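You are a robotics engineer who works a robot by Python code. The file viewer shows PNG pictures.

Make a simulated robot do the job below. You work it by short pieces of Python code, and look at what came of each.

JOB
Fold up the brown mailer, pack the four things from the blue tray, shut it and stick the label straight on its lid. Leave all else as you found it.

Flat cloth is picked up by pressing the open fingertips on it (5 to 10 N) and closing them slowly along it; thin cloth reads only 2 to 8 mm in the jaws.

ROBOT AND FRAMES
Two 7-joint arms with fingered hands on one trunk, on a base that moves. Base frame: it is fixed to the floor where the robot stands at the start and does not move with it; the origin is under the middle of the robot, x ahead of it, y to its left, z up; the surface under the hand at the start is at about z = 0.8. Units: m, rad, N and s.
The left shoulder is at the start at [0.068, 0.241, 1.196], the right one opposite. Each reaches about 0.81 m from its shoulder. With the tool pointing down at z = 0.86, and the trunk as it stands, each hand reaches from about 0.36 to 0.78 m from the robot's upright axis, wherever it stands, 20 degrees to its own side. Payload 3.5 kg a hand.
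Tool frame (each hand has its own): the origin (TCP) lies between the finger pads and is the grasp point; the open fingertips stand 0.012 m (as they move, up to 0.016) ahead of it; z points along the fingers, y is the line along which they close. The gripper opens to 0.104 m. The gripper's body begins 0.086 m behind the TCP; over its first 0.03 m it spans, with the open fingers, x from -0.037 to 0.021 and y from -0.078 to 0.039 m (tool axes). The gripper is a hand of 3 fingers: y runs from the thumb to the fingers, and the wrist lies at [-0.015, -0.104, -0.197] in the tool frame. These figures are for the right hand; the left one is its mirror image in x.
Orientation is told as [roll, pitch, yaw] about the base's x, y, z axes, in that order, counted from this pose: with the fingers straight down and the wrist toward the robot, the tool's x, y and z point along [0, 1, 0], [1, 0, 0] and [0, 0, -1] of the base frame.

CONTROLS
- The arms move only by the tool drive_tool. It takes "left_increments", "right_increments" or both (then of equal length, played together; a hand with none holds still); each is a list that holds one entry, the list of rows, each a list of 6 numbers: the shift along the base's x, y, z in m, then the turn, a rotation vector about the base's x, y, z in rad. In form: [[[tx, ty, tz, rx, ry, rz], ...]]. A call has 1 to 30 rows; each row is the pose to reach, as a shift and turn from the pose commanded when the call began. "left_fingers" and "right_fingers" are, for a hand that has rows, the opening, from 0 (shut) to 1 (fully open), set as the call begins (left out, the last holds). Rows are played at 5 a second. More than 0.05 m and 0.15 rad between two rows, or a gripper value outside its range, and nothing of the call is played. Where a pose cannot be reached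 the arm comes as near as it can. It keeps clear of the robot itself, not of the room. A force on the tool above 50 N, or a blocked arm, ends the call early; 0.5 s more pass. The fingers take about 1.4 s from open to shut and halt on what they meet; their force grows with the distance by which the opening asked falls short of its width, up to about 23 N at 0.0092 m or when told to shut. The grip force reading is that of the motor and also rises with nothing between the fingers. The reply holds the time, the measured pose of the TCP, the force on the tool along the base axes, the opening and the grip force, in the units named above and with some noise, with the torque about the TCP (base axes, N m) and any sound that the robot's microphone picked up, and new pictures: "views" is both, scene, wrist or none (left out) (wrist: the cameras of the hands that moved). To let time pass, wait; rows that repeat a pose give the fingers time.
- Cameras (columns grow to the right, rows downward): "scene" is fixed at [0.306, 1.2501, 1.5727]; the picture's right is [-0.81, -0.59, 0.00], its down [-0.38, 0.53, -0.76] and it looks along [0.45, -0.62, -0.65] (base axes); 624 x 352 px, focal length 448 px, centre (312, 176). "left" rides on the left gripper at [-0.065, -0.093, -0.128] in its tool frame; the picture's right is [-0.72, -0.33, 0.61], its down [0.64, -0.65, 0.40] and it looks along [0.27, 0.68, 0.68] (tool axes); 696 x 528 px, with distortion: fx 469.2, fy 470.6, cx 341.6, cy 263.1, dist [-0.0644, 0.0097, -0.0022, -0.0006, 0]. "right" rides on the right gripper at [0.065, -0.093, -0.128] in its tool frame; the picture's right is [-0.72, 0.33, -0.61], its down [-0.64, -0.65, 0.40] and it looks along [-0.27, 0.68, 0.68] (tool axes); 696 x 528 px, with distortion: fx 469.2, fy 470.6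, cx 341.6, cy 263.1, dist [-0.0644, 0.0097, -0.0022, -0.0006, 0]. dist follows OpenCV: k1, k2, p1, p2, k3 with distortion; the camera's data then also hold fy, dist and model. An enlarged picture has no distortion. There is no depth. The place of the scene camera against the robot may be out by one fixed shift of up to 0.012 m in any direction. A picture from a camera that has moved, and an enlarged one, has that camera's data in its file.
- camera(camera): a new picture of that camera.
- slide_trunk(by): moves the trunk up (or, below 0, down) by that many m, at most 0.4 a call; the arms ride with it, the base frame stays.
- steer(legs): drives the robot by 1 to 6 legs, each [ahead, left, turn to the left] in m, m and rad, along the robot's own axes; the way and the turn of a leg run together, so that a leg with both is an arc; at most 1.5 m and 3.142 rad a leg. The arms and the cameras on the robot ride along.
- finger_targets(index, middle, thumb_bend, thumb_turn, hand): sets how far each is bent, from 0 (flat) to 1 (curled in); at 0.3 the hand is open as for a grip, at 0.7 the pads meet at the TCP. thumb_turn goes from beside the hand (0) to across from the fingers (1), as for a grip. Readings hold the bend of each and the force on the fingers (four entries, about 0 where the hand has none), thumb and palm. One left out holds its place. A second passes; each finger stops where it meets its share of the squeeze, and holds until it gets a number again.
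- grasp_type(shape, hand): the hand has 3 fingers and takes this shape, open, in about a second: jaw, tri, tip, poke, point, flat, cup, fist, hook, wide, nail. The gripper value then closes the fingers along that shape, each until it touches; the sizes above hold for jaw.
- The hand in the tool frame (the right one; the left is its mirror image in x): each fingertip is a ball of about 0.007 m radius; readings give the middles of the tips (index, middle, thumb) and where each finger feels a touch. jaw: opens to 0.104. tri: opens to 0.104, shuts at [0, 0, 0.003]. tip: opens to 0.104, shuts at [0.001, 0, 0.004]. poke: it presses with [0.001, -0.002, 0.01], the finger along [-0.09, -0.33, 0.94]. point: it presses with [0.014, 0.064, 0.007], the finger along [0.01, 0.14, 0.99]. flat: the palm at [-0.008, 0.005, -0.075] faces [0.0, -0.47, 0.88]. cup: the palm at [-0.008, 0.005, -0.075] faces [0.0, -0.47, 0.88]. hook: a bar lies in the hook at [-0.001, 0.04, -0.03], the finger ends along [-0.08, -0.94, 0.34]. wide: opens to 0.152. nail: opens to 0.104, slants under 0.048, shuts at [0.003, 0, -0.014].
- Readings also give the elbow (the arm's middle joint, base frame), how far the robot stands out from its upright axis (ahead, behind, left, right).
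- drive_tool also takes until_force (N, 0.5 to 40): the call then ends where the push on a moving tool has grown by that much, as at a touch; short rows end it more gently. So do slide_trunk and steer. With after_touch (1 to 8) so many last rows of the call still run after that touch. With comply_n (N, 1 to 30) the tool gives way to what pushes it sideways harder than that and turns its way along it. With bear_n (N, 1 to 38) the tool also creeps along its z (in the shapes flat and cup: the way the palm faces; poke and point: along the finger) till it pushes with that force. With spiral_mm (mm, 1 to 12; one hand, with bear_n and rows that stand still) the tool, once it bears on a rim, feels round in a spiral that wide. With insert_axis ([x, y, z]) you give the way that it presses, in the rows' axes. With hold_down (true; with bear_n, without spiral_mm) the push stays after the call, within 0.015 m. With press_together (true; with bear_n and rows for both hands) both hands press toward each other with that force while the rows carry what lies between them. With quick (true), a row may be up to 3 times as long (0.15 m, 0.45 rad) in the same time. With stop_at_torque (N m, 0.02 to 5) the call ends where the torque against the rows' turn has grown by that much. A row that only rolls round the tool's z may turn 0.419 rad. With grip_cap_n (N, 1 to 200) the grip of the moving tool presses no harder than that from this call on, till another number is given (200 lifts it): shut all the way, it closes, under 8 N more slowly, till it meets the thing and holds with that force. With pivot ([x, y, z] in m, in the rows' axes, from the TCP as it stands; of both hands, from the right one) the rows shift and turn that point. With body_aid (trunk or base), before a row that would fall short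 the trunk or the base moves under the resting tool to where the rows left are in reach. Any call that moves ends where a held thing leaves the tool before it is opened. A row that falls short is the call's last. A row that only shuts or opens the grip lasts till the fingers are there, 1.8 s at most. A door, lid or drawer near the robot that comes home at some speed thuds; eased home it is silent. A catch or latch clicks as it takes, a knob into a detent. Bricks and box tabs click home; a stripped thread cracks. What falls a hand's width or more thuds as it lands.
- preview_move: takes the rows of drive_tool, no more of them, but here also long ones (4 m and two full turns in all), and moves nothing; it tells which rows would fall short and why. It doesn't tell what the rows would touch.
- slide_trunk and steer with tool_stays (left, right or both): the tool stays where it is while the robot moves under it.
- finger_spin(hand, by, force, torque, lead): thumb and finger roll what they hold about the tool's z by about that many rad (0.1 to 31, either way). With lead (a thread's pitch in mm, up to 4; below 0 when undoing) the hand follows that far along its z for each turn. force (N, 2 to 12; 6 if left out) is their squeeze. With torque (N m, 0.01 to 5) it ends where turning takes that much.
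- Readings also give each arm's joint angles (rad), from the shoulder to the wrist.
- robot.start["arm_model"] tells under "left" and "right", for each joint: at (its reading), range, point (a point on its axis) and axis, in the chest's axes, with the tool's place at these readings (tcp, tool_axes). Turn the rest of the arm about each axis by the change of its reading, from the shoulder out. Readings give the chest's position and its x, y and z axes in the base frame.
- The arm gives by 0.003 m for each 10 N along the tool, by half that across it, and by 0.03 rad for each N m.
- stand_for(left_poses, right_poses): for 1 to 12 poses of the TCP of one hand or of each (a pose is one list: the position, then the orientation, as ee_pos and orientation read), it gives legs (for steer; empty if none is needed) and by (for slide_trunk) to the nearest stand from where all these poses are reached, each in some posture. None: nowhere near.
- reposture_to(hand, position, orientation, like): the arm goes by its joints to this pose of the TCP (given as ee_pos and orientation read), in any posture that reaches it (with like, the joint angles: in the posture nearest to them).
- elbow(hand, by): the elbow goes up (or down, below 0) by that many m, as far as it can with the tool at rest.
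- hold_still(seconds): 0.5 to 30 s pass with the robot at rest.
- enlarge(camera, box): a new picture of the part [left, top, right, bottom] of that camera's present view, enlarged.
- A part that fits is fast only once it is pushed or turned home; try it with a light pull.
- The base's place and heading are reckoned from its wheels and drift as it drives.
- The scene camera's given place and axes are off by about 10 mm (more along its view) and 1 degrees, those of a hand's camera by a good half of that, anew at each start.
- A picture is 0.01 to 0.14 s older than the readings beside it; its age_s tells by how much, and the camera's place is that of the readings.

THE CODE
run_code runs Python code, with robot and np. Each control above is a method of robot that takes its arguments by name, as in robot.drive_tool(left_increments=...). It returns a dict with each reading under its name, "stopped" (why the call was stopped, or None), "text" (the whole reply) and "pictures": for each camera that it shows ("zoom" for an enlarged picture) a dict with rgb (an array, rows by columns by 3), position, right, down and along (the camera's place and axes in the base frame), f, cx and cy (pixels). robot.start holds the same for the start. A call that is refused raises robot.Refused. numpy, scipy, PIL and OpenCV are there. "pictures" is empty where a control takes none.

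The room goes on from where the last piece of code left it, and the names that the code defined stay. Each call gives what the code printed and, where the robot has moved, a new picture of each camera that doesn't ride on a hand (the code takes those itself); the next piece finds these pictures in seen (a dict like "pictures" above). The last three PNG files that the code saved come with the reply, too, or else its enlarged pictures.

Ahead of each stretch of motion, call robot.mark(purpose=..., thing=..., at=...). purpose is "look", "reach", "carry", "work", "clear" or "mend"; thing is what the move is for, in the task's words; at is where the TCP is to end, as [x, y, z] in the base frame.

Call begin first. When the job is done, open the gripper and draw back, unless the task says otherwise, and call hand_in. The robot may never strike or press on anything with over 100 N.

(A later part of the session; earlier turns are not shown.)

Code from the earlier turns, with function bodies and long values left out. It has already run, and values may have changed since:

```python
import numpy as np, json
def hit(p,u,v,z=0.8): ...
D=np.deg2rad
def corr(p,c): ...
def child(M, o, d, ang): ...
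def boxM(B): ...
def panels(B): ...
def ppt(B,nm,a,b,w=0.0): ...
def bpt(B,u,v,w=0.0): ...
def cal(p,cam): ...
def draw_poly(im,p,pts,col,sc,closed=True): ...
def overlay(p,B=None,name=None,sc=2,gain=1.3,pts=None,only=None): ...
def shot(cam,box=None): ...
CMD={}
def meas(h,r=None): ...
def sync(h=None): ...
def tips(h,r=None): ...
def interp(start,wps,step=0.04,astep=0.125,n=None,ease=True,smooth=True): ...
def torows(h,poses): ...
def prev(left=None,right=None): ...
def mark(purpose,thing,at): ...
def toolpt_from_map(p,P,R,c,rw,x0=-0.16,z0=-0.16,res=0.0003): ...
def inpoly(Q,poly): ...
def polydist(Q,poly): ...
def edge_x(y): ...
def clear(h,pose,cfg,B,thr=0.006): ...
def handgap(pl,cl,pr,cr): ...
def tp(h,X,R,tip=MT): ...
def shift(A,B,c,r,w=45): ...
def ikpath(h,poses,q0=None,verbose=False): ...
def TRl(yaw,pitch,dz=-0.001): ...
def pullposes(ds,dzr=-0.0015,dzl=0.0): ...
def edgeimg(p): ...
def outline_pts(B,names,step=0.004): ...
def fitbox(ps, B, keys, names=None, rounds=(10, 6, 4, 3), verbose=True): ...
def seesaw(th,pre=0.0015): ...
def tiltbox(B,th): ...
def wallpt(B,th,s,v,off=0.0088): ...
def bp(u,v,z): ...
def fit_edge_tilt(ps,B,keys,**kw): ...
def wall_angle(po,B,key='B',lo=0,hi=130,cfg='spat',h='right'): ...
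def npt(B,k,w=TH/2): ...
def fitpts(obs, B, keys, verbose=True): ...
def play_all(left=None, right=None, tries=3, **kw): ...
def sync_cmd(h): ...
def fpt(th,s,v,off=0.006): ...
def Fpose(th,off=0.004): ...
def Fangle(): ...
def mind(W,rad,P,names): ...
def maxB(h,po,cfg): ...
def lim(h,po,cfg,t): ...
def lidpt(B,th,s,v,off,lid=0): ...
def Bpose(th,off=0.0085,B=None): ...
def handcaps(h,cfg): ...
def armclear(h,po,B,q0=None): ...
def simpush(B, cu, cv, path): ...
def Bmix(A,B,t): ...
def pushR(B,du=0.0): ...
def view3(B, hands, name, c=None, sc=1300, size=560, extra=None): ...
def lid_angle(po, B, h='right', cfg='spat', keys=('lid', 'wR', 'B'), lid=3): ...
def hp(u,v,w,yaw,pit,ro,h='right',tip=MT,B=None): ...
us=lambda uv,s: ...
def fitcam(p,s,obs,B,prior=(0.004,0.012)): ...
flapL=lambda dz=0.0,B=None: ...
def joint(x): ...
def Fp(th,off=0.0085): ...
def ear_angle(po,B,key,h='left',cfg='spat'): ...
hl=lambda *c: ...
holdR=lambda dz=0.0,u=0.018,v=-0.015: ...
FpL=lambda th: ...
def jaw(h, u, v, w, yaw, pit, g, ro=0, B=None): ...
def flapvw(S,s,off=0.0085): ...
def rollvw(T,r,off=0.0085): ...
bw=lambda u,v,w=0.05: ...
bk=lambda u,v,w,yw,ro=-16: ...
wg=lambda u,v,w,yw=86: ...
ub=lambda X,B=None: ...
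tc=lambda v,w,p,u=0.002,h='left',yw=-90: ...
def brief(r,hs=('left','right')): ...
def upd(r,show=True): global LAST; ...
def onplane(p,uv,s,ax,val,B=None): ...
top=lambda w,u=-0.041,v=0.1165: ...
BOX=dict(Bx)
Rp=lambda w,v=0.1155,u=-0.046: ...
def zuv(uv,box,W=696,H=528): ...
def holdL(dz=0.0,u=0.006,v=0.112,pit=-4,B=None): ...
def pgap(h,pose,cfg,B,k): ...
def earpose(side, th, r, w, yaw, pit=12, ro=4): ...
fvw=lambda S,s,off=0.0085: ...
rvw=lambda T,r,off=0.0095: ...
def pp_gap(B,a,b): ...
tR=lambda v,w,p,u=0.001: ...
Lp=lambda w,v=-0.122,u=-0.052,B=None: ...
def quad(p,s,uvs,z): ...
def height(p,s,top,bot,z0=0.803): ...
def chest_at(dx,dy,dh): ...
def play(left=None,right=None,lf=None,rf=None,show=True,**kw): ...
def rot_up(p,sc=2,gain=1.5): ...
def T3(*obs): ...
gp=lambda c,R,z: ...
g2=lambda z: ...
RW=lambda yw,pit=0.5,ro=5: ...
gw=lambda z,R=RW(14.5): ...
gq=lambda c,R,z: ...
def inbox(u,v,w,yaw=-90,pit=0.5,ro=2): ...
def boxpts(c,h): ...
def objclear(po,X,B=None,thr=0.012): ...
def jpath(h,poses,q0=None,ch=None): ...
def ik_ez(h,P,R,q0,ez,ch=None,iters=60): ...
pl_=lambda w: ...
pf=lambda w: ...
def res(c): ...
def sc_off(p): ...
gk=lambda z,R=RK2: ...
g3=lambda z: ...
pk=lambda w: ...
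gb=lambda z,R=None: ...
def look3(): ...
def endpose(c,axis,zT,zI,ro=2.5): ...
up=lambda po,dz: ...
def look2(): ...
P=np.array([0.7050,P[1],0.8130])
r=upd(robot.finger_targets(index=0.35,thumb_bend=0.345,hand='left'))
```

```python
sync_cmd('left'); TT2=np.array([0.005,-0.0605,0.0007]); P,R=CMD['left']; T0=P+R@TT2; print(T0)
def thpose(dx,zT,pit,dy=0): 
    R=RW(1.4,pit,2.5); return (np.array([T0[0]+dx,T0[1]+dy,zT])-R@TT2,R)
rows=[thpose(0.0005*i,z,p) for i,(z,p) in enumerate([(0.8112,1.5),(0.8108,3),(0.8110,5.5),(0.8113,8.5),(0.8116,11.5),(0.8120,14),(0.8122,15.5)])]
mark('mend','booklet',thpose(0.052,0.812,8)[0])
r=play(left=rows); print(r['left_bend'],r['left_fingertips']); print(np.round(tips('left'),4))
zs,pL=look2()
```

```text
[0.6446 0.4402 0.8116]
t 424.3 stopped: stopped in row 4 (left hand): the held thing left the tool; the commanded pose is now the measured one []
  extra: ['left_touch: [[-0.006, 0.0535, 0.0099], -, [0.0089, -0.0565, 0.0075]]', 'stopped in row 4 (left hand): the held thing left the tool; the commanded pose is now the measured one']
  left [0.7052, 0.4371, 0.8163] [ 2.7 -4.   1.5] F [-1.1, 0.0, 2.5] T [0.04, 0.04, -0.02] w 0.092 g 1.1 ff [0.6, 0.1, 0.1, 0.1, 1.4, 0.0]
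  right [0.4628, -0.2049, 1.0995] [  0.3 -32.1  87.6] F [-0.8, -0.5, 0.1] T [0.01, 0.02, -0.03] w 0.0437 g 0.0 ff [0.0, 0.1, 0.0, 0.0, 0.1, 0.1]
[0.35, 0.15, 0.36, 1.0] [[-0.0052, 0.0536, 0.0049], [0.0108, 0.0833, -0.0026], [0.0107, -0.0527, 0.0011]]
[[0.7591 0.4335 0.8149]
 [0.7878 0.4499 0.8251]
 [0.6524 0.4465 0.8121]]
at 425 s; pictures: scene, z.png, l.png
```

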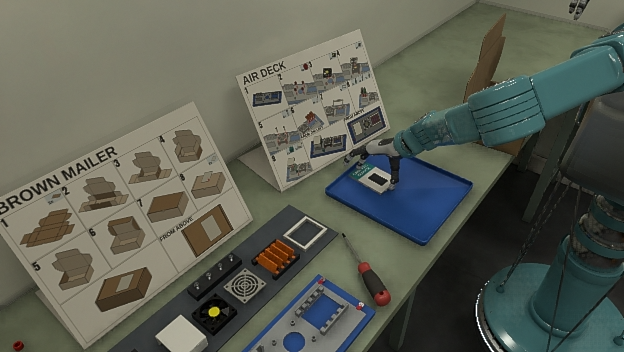

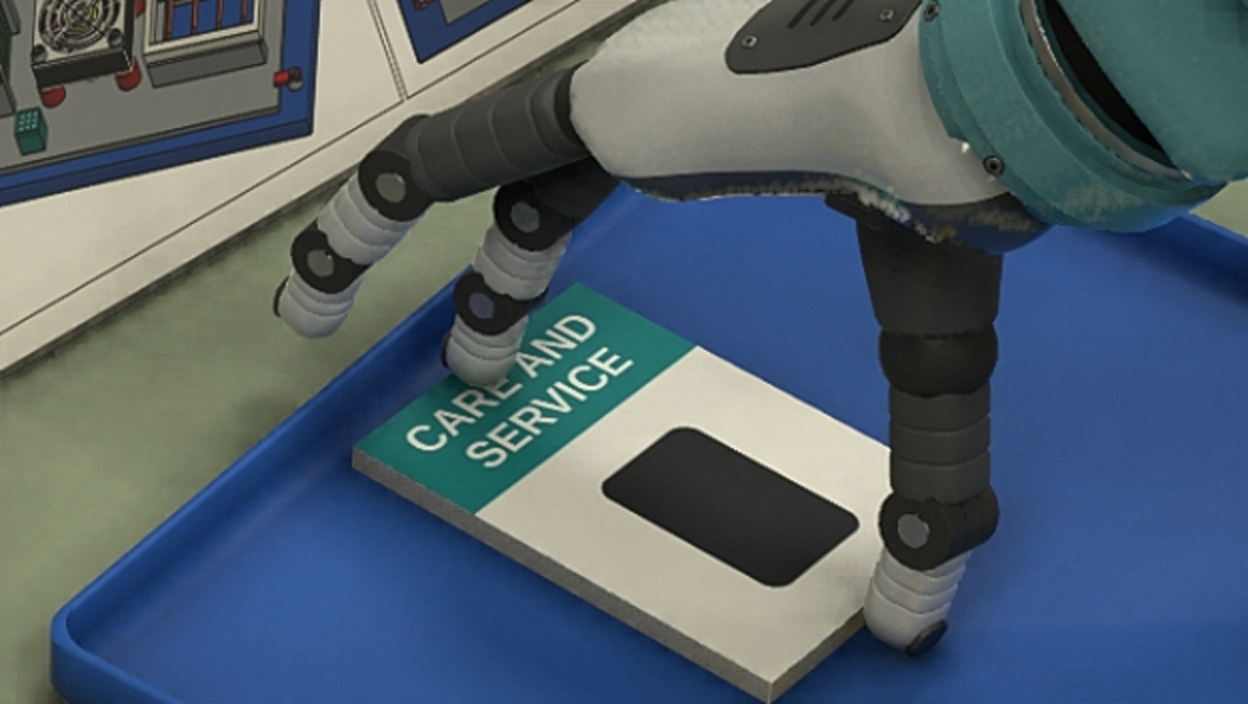

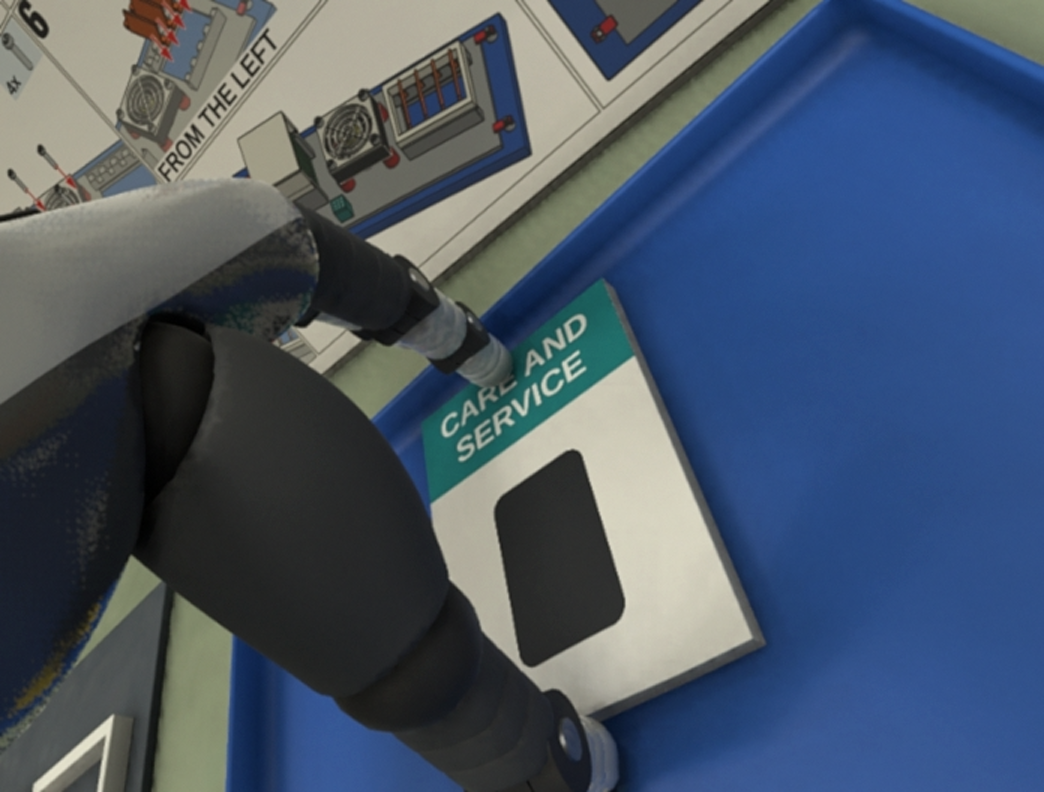

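```python
sync_cmd('left'); P,R=CMD['left']; TI2=np.array([-0.0055,0.0536,0.0045]); I0=P+R@TI2; print(I0)
def ipose(dx,dz,pit,yaw=1.4,dy=0):
    R=RW(yaw,pit,2.5); return (I0+[dx,dy,dz]-R@TI2,R)
rows=[ipose(0,-0.0008,2.5),ipose(-0.003,-0.001,1.5),ipose(-0.009,-0.001,1.5),ipose(-0.016,-0.001,1.5),ipose(-0.021,-0.001,1.5),ipose(-0.022,0.006,1.2),ipose(-0.020,0.022,0.8)]
mark('mend','booklet',rows[-1][0])
r=play_all(left=rows); print(r['left_bend'],r['left_fingertips']); print(np.round(tips('left'),4))
zs,pL=look2()
```

```text
[0.7604 0.4326 0.8159]
t 425.7 stopped: stopped in row 3 (left hand): the held thing left the tool; the commanded pose is now the measured one []
  extra: ['left_touch: [[-0.0063, 0.0521, 0.0097], -, -]', 'stopped in row 3 (left hand): the held thing left the tool; the commanded pose is now the measured one']
  left [0.7042, 0.4366, 0.8173] [ 2.1 -2.5  1.4] F [0.0, 0.7, 3.0] T [-0.01, -0.11, -0.04] w 0.0888 g 1.3 ff [2.5, 0.1, 0.0, 0.0, 0.0, 0.0]
  right [0.4627, -0.2049, 1.0996] [  0.2 -32.1  87.6] F [0.4, 0.5, -0.1] T [0.04, -0.01, 0.0] w 0.0437 g 0.0 ff [0.1, 0.0, 0.0, 0.1, 0.0, 0.0]
t 427.0 stopped: None []
  left [0.6862, 0.4372, 0.8422] [ 2.7 -0.5  1.4] F [0.2, -0.5, 0.0] T [0.04, -0.01, -0.01] w 0.0956 g 0.0 ff [0.0, 0.0, 0.0, 0.1, 0.0, 0.1]
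  right [0.4627, -0.2048, 1.0996] [  0.2 -32.1  87.6] F [-0.2, -0.3, -0.1] T [0.01, 0.02, 0.01] w 0.0437 g 0.1 ff [0.1, 0.0, 0.1, 0.0, 0.0, 0.0]
[0.29, 0.15, 0.37, 1.0] [[-0.0083, 0.0587, 0.003], [0.0108, 0.0833, -0.0026], [0.0096, -0.0504, 0.0008]]
[[0.7451 0.4305 0.8393]
 [0.7692 0.4499 0.8461]
 [0.6356 0.4456 0.8414]]
at 427 s; pictures: scene, z.png, l.png
```

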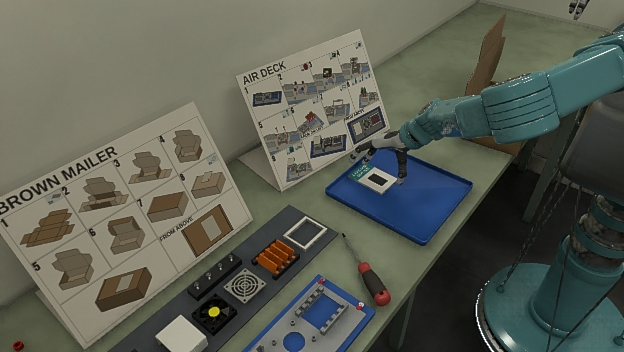

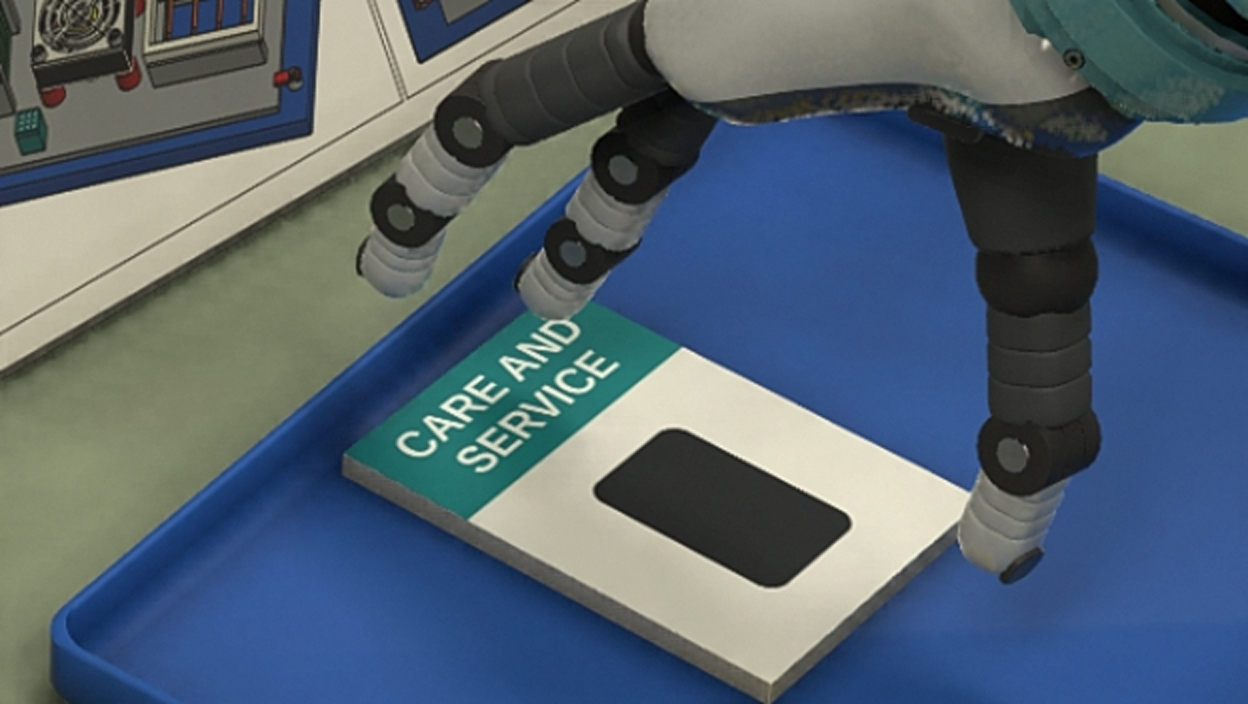

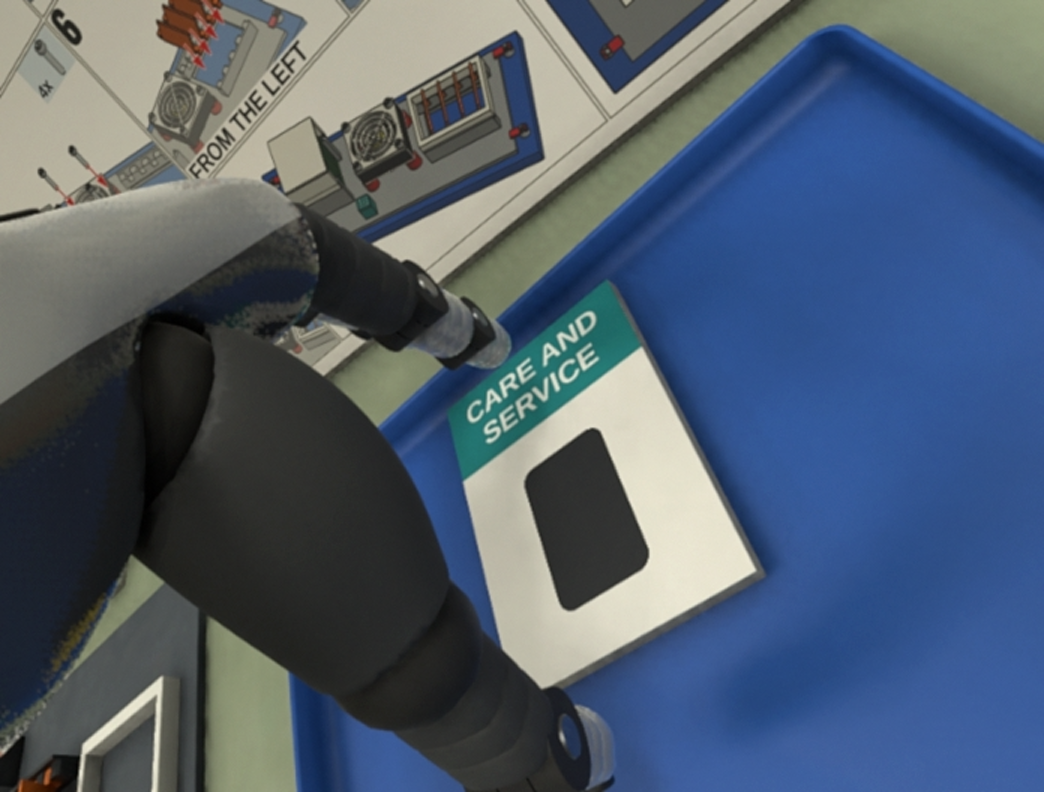

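```python
r=upd(robot.grasp_type(shape='tip',hand='left')); print(r['left_bend'],r['left_fingertips'],r['left_gripper_width'])
zs,pL=look2(); zs_=sc_off(zs)
Qs=np.array([hit(zs_,*us(uv,2),0.8098) for uv in [(342,454),(770,685),(682,348)]]); print(np.round(Qs,4),np.rad2deg(np.arctan2(*(Qs[0]-Qs[1])[[1,0]])))
Ql=np.array([hit(pL,*us(uv,1.5),0.8098) for uv in [(609,280),(447,410),(758,570)]]); print(np.round(Ql,4),np.round((Ql[1]+Ql[2])/2,4),np.rad2deg(np.arctan2(*(Ql[0]-Ql[2])[[1,0]])))
print('rim',np.round([hit(pL,*us(uv,1.5),0.8155) for uv in [(520,306),(800,58),(400,418)]],4))
```

```text
t 427.9 stopped: None []
  left [0.6867, 0.4371, 0.842] [ 2.6 -0.6  1.5] F [0.3, -0.1, -0.4] T [-0.02, -0.01, 0.0] w 0.1041 g 0.1 ff [0.1, 0.0, 0.0, 0.0, 0.1, 0.1]
  right [0.4628, -0.2047, 1.0996] [  0.3 -32.1  87.6] F [0.0, 0.4, -0.4] T [0.03, 0.01, -0.01] w 0.0437 g 0.0 ff [0.0, 0.1, 0.0, 0.0, 0.0, 0.0]
[0.3, 0.9, 0.33, 0.98] [[0.0013, 0.0584, 0.002], [0.0101, -0.0034, -0.0417], [0.0017, -0.0584, 0.0019]] 0.1041
[[0.7693 0.4692 0.8098]
 [0.6637 0.4779 0.8098]
 [0.731  0.3979 0.8098]] -4.750334049304702
[[0.7622 0.3975 0.8098]
 [0.7702 0.4709 0.8098]
 [0.659  0.4072 0.8098]] [0.7146 0.439  0.8098] -5.3315444988816685
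rim [[0.7767 0.426  0.8155]
 [0.7698 0.315  0.8155]
 [0.7784 0.4877 0.8155]]
at 428 s; pictures: scene, z.png, l.png
```

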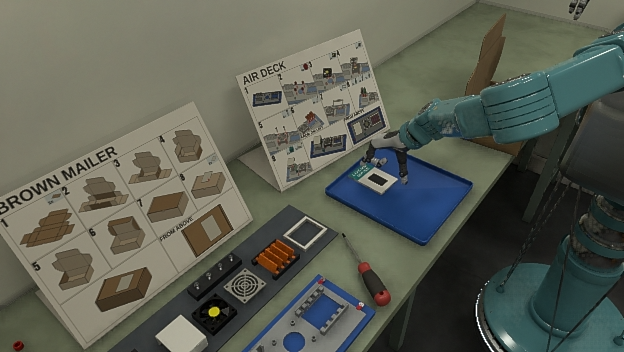

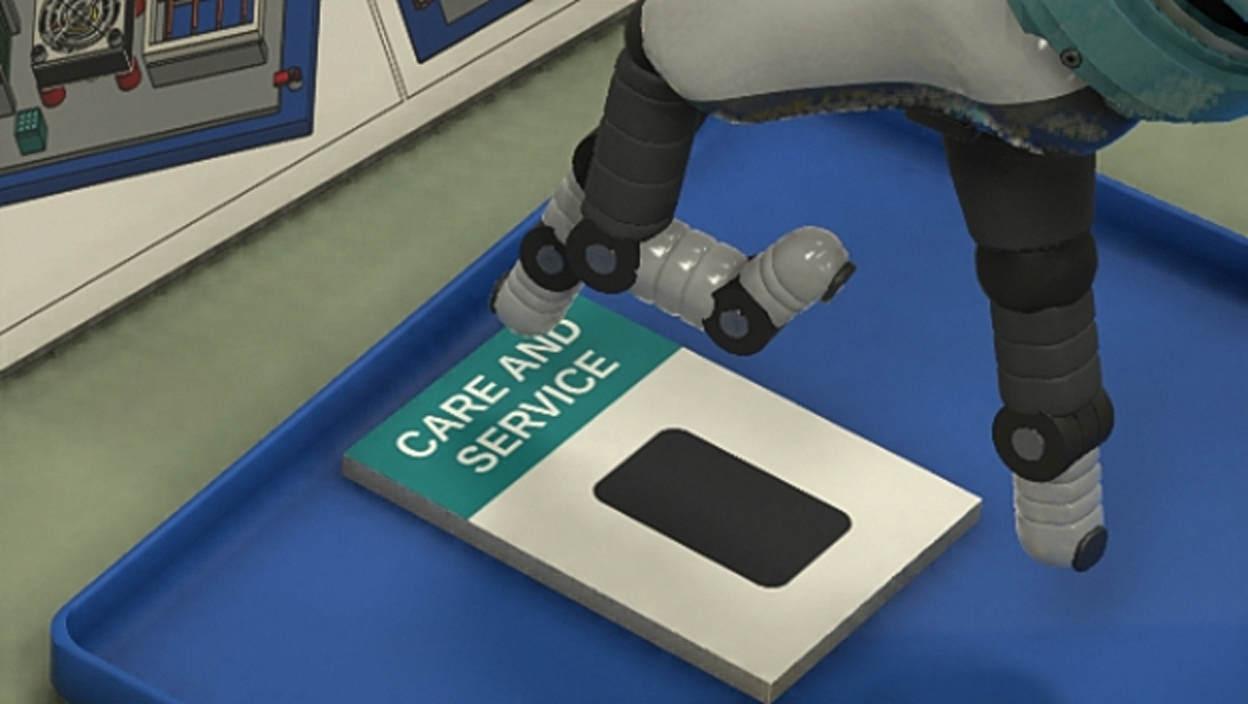

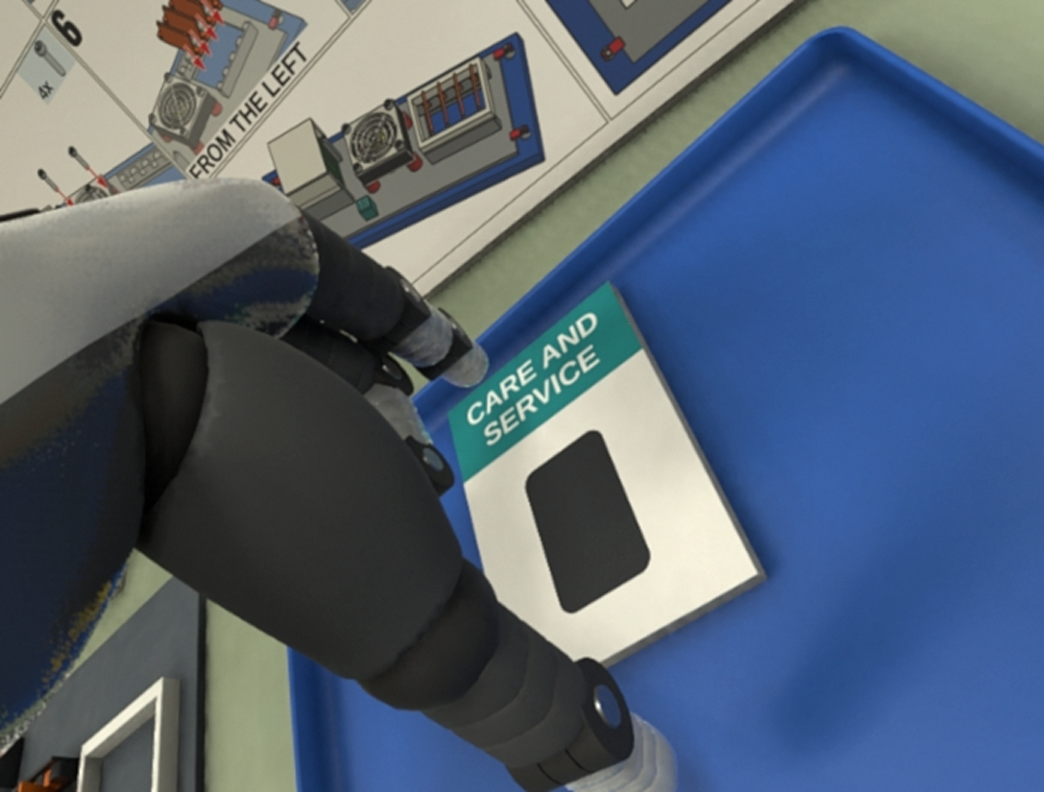

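```python
TIt=np.array([0.0012,0.0585,0.0022]); TTt=np.array([0.0015,-0.0585,0.0019])
def tippose(I,yaw=-5,pit=0.3,ro=0):
    R=RW(yaw,pit,ro); return (np.array(I)-R@TIt,R)
I1=np.array([0.7682,0.4338,0]); eb=np.array([np.cos(D(-5)),np.sin(D(-5)),0])
sync_cmd('left'); mark('mend','booklet',tippose(I1-eb*0.015+[0,0,0.817])[0])
rows=interp(CMD['left'],[tippose(I1+[-0.002,0,0.826]),tippose(I1+[0,0,0.818])],step=0.012)
r=play(left=rows,grip_cap_n=200,show=False)
r=play(left=[tippose(I1-eb*d+[0,0,0.8148]) for d in (0,0.001,0.005,0.010,0.015,0.016)],bear_n=3); print(np.round(tips('left'),4),r['left_fingertips']); sync_cmd('left')
zs,pL=look2()
```

```text
t 430.9 stopped: None []
  left [0.6933, 0.4402, 0.82] [-0.1 -0.3 -5.3] F [0.0, 0.7, 0.1] T [0.07, -0.03, 0.02] w 0.0968 g 0.1 ff [0.0, 0.0, 0.0, 0.1, 0.0, 0.1]
  right [0.4634, -0.2063, 1.0998] [  0.2 -32.1  87.6] F [-0.9, 0.3, -0.2] T [0.03, -0.05, 0.0] w 0.0437 g 0.1 ff [0.0, 0.1, 0.0, 0.0, 0.0, 0.0]
[[0.7504 0.4353 0.8184]
 [0.69   0.4501 0.8672]
 [0.6346 0.4451 0.8183]] [[0.0004, 0.0573, 0.0019], [0.0095, -0.004, -0.0472], [-0.0005, -0.0589, 0.0014]]
at 432 s; pictures: scene, z.png, l.png
```

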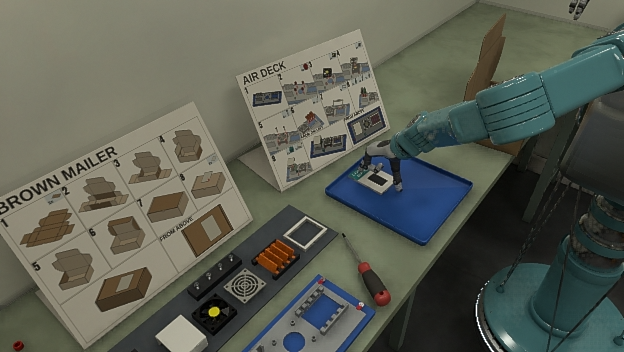

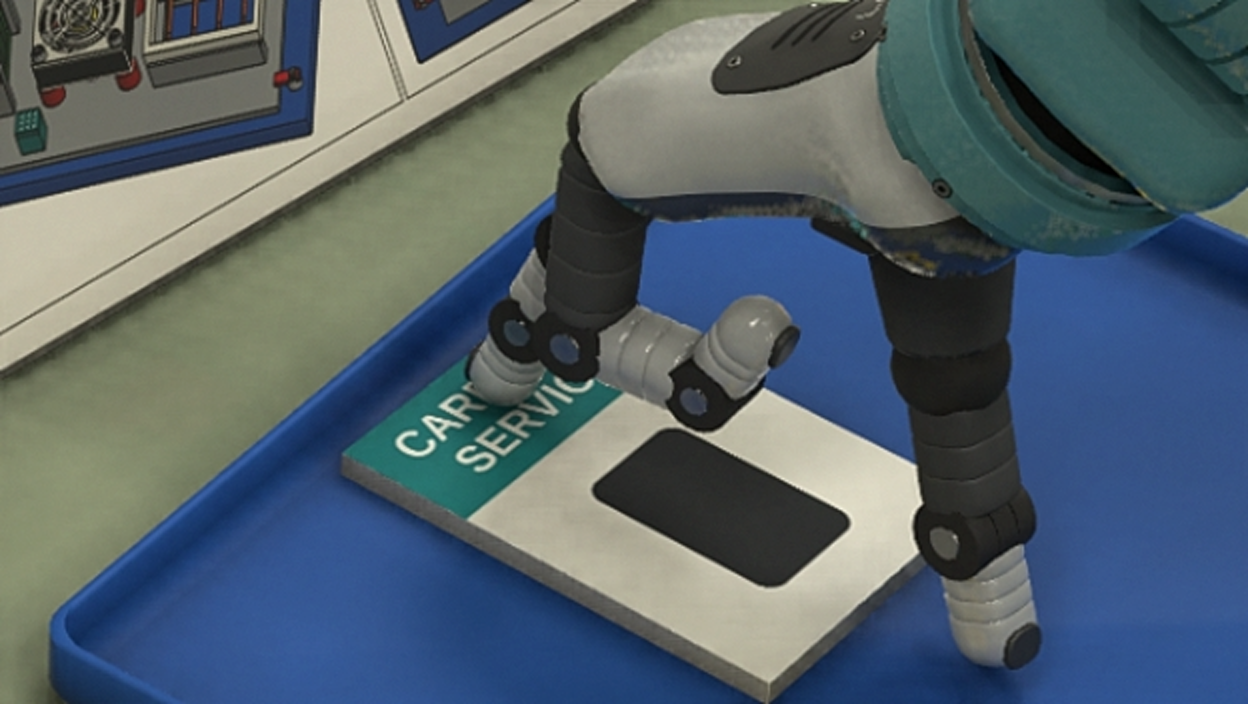

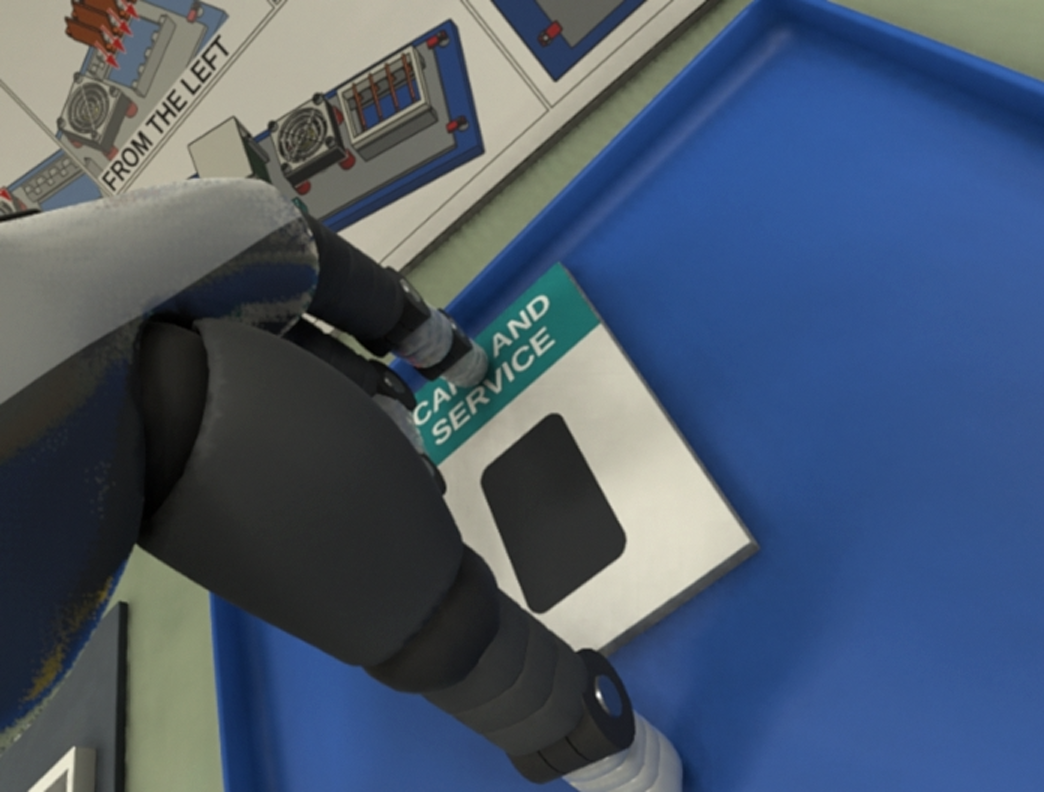

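```python
P,R=CMD['left']; P=P+[0,0,-0.0038]
r=play(left=[(P-eb*d,R) for d in (0,0,0,0.004,0.009,0.014,0.016)],bear_n=4); print(np.round(tips('left'),4),r['left_fingertips']); sync_cmd('left')
zs,pL=look2()
```

```text
t 435.6 stopped: None []
  extra: ['left_touch: [[0.0, 0.0605, 0.0074], -, -]']
  left [0.6783, 0.4424, 0.8163] [-0.1 -0.9 -5.3] F [0.9, -0.4, 4.3] T [-0.05, -0.3, 0.0] w 0.0949 g 0.1 ff [4.6, 0.0, 0.1, 0.1, 0.0, 0.1]
  right [0.4632, -0.2066, 1.0997] [  0.2 -32.1  87.6] F [0.2, 0.0, -0.5] T [-0.01, 0.01, -0.02] w 0.0437 g 0.1 ff [0.1, 0.0, 0.0, 0.0, 0.0, 0.0]
[[0.7381 0.4374 0.8151]
 [0.6745 0.4524 0.8634]
 [0.6176 0.4476 0.8134]] [[0.0005, 0.06, 0.0021], [0.0095, -0.004, -0.0472], [-0.0004, -0.061, 0.002]]
at 436 s; pictures: scene, z.png, l.png
```

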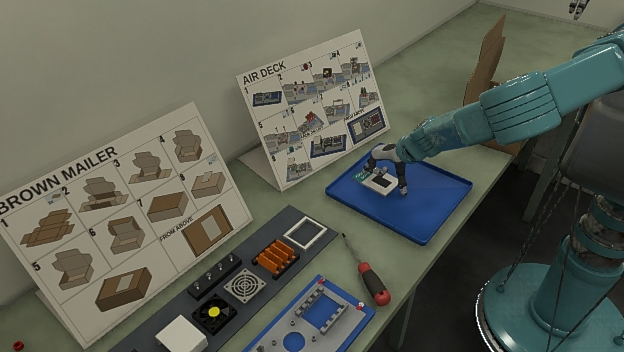

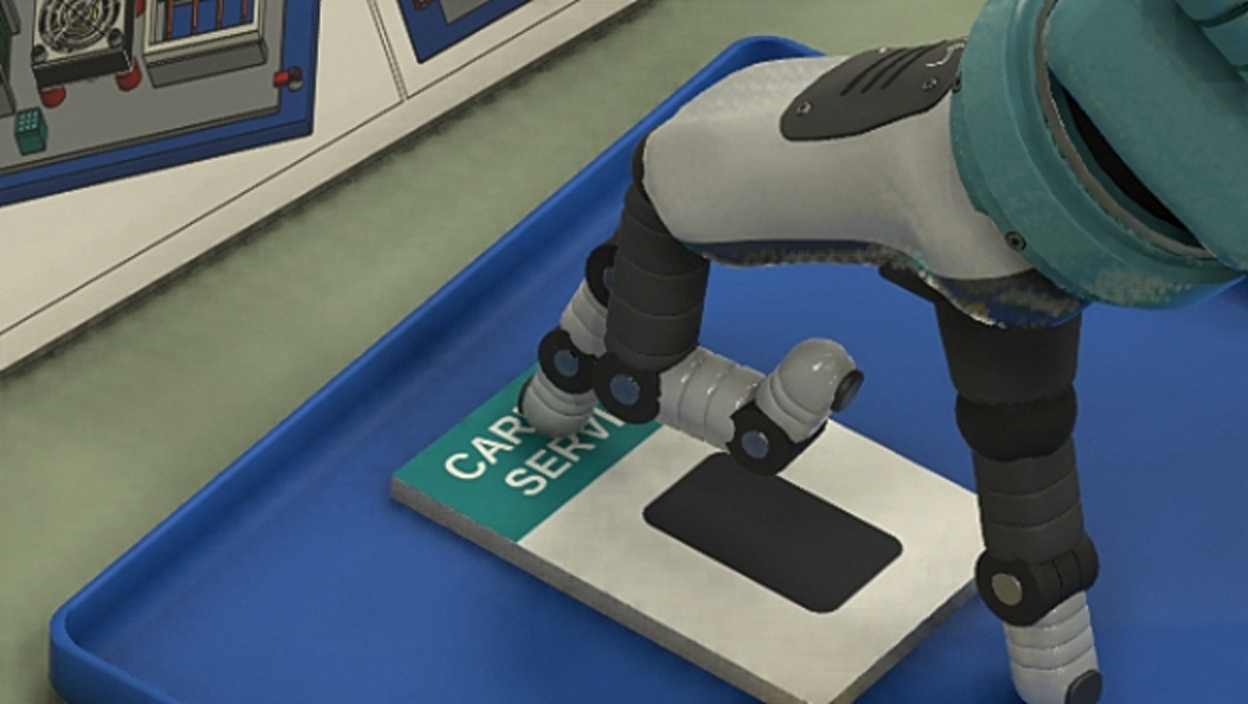

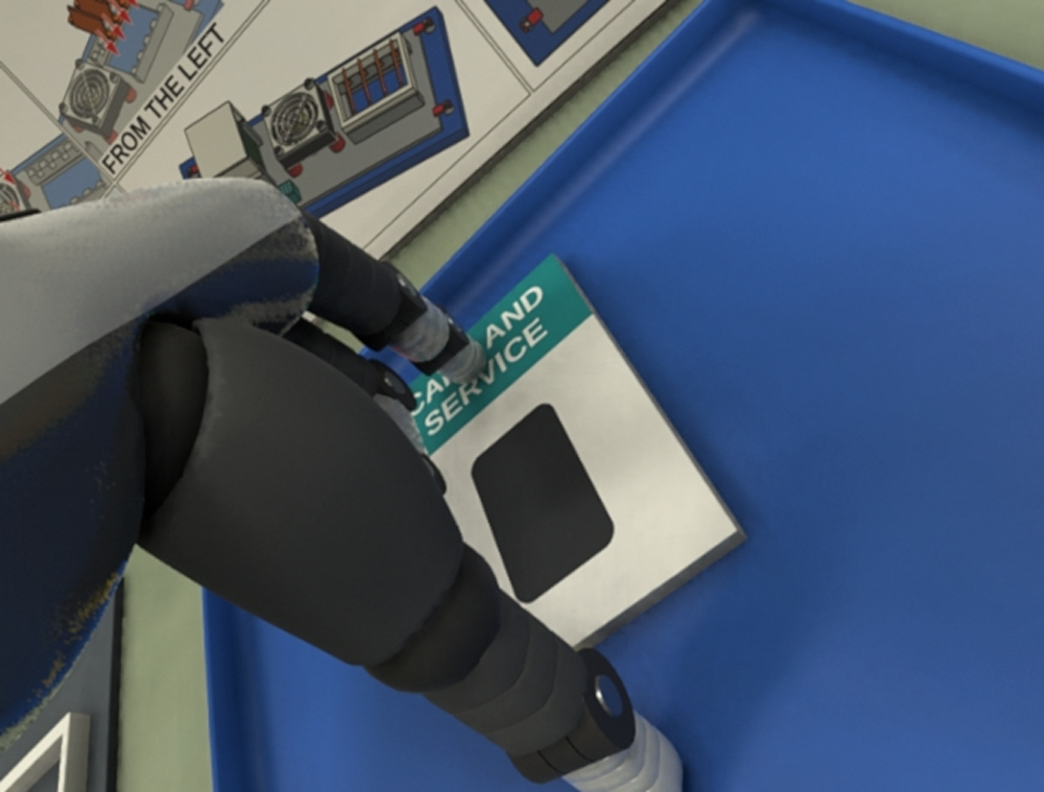

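```python
zs_=sc_off(zs)
Qs=np.array([hit(zs_,*us(uv,2),0.8098) for uv in [(391,478),(518,542),(663,425)]]); print(np.round(Qs,4))
Ql=np.array([hit(pL,*us(uv,1.5),0.8098) for uv in [(553,254),(738,532),(587,641)]]); print(np.round(Ql,4)); aB=np.rad2deg(np.arctan2(*(Ql[0]-Ql[1])[[1,0]])); eb=np.array([np.cos(D(aB)),np.sin(D(aB)),0]); nb=np.array([-eb[1],eb[0],0])
cL=(Ql[0]+Ql[1])/2+nb*0.0368; cS=Qs[0]-eb*0.053-nb*0.03725; print(aB,cL,cS)
cB=(cL+cS)/2
def tipc(z,pit=0.3,d=0.0,ro=0):
    R=RW(aB,pit,ro); return (cB*[1,1,0]+eb*d+[0,0,z]-R@((TIt+TTt)/2),R)
P,R=CMD['left']; mark('reach','booklet',tipc(0.81)[0])
rows=[(P+[0,0,0.005],R),tipc(0.821,d=-0.008),tipc(0.820),tipc(0.816),tipc(0.812),tipc(0.8095)]
r=play(left=rows,lf=1.0); print(np.round(tips('left'),4),r['left_fingertips'])
zs,pL=look2()
```

```text
[[0.7571 0.4696 0.8098]
 [0.7258 0.471  0.8098]
 [0.7213 0.422  0.8098]]
[[0.7473 0.3972 0.8098]
 [0.6447 0.4077 0.8098]
 [0.6483 0.4462 0.8098]]
-5.830416043073135 [0.6998 0.439  0.8098] [0.7006 0.4379 0.8098]
t 437.3 stopped: None []
  extra: ['left_touch: [[0.0, 0.0531, 0.0052], -, [0.0002, -0.0575, 0.0058]]']
  left [0.7001, 0.4372, 0.8128] [ 0.1 -0.5 -5.8] F [-0.4, 0.6, 3.0] T [-0.02, 0.05, 0.02] w 0.0975 g 0.0 ff [1.3, 0.0, 0.1, 0.0, 1.9, 0.0]
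  right [0.4633, -0.2064, 1.0998] [  0.2 -32.1  87.6] F [-0.3, 0.3, 0.6] T [-0.01, 0.03, 0.0] w 0.0437 g 0.0 ff [0.0, 0.0, 0.0, 0.0, 0.0, 0.1]
[[0.7579 0.4311 0.8101]
 [0.6967 0.447  0.86  ]
 [0.639  0.4442 0.8111]] [[-0.0002, 0.0581, 0.0032], [0.0095, -0.004, -0.0472], [0.0007, -0.0615, 0.0011]]
at 438 s; pictures: scene, z.png, l.png
```

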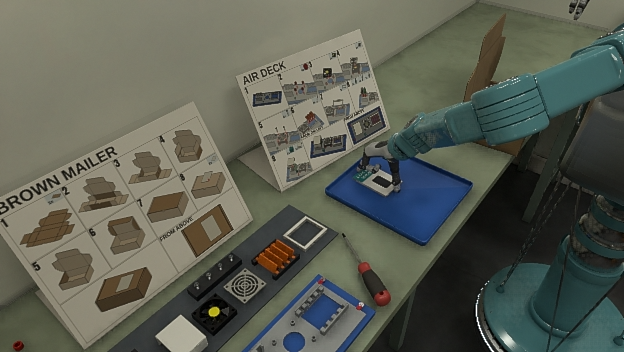

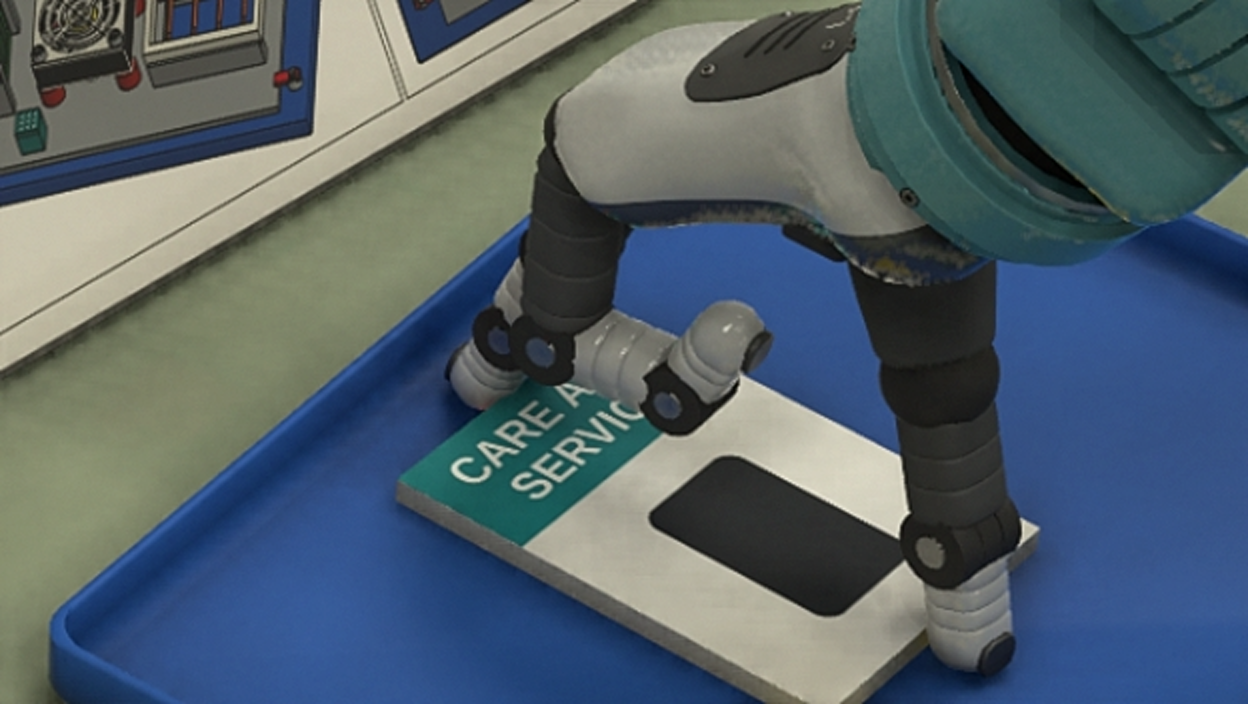

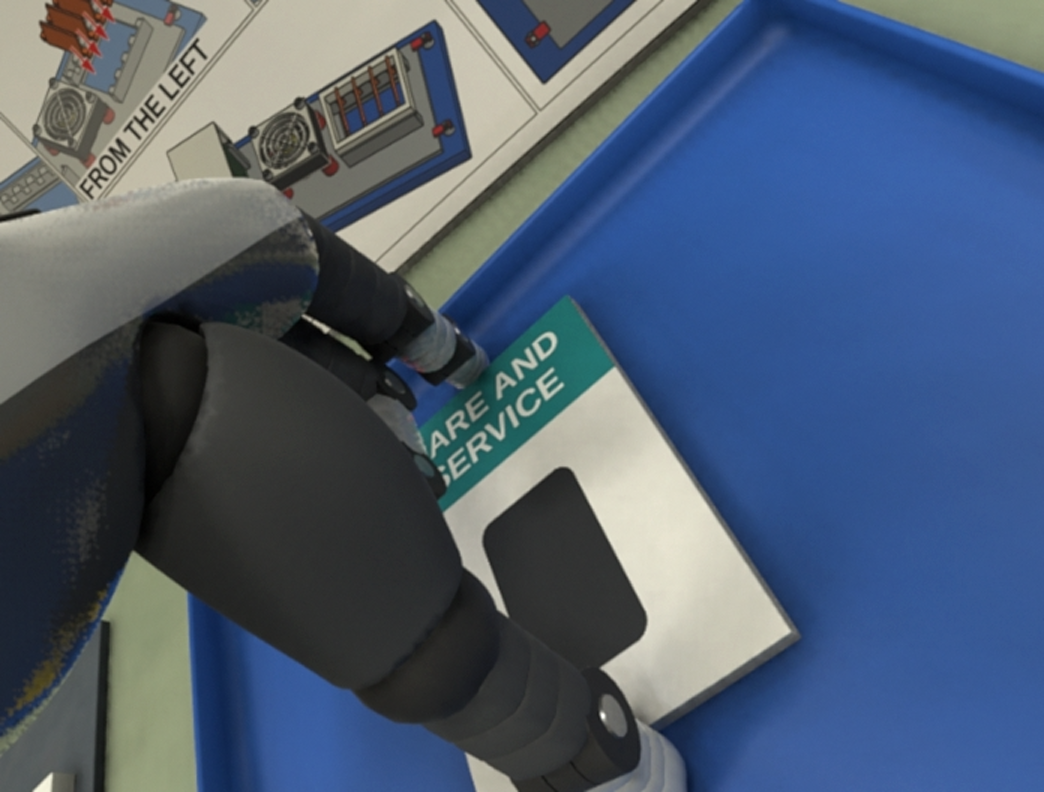

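```python
mark('work','booklet',CMD['left'][0])
r=play(left=[tipc(0.8078,pit=0.6)]*4,lf=0.955,grip_cap_n=200); print(r['left_fingertips'])
mark('carry','booklet',bpt(BOX,-0.01,0.02,0.035))
r=play(left=[tipc(z,pit=0.4) for z in (0.810,0.812,0.815,0.819,0.823)]); print(r['left_fingertips']); print(np.round(tips('left'),4))
zs,pL=look2()
```

```text
t 438.9 stopped: None [('left_mean force', [0.34, -0.3, 5.58]), ('right_mean force', [-0.02, -0.18, -0.02])]
  extra: ['left_touch: [[0.0, 0.0527, 0.0027], -, [0.0001, -0.0576, 0.0056]]']
  left [0.6994, 0.4368, 0.812] [-0.2 -0.4 -5.8] F [-0.7, -0.6, 5.4] T [0.06, 0.21, 0.04] w 0.1038 g 1.2 ff [2.1, 0.1, 0.0, 0.1, 5.8, 0.1]
  right [0.463, -0.2067, 1.0997] [  0.2 -32.1  87.6] F [-0.4, -0.3, -1.0] T [0.03, 0.02, 0.0] w 0.0437 g 0.1 ff [0.1, 0.1, 0.1, 0.0, 0.0, 0.0]
[[-0.0002, 0.0581, 0.0032], [0.0096, -0.0038, -0.0537], [-0.0006, -0.0601, 0.0017]]
t 440.4 stopped: None []
  left [0.6989, 0.4374, 0.8244] [-0.1 -0.6 -5.7] F [-0.6, 1.2, -0.4] T [0.01, 0.03, 0.03] w 0.0955 g 0.1 ff [0.0, 0.0, 0.0, 0.0, 0.0, 0.1]
  right [0.4635, -0.2063, 1.0998] [  0.3 -32.1  87.6] F [-0.5, 0.1, -0.1] T [0.01, 0.01, 0.01] w 0.0437 g 0.1 ff [0.0, 0.0, 0.0, 0.0, 0.0, 0.1]
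[[0.0006, 0.0536, 0.0043], [0.0099, -0.0032, -0.0521], [0.0012, -0.0564, 0.0032]]
[[0.7523 0.4326 0.8207]
 [0.6961 0.4477 0.8764]
 [0.6429 0.4442 0.8206]]
at 440 s; pictures: scene, z.png, l.png
```

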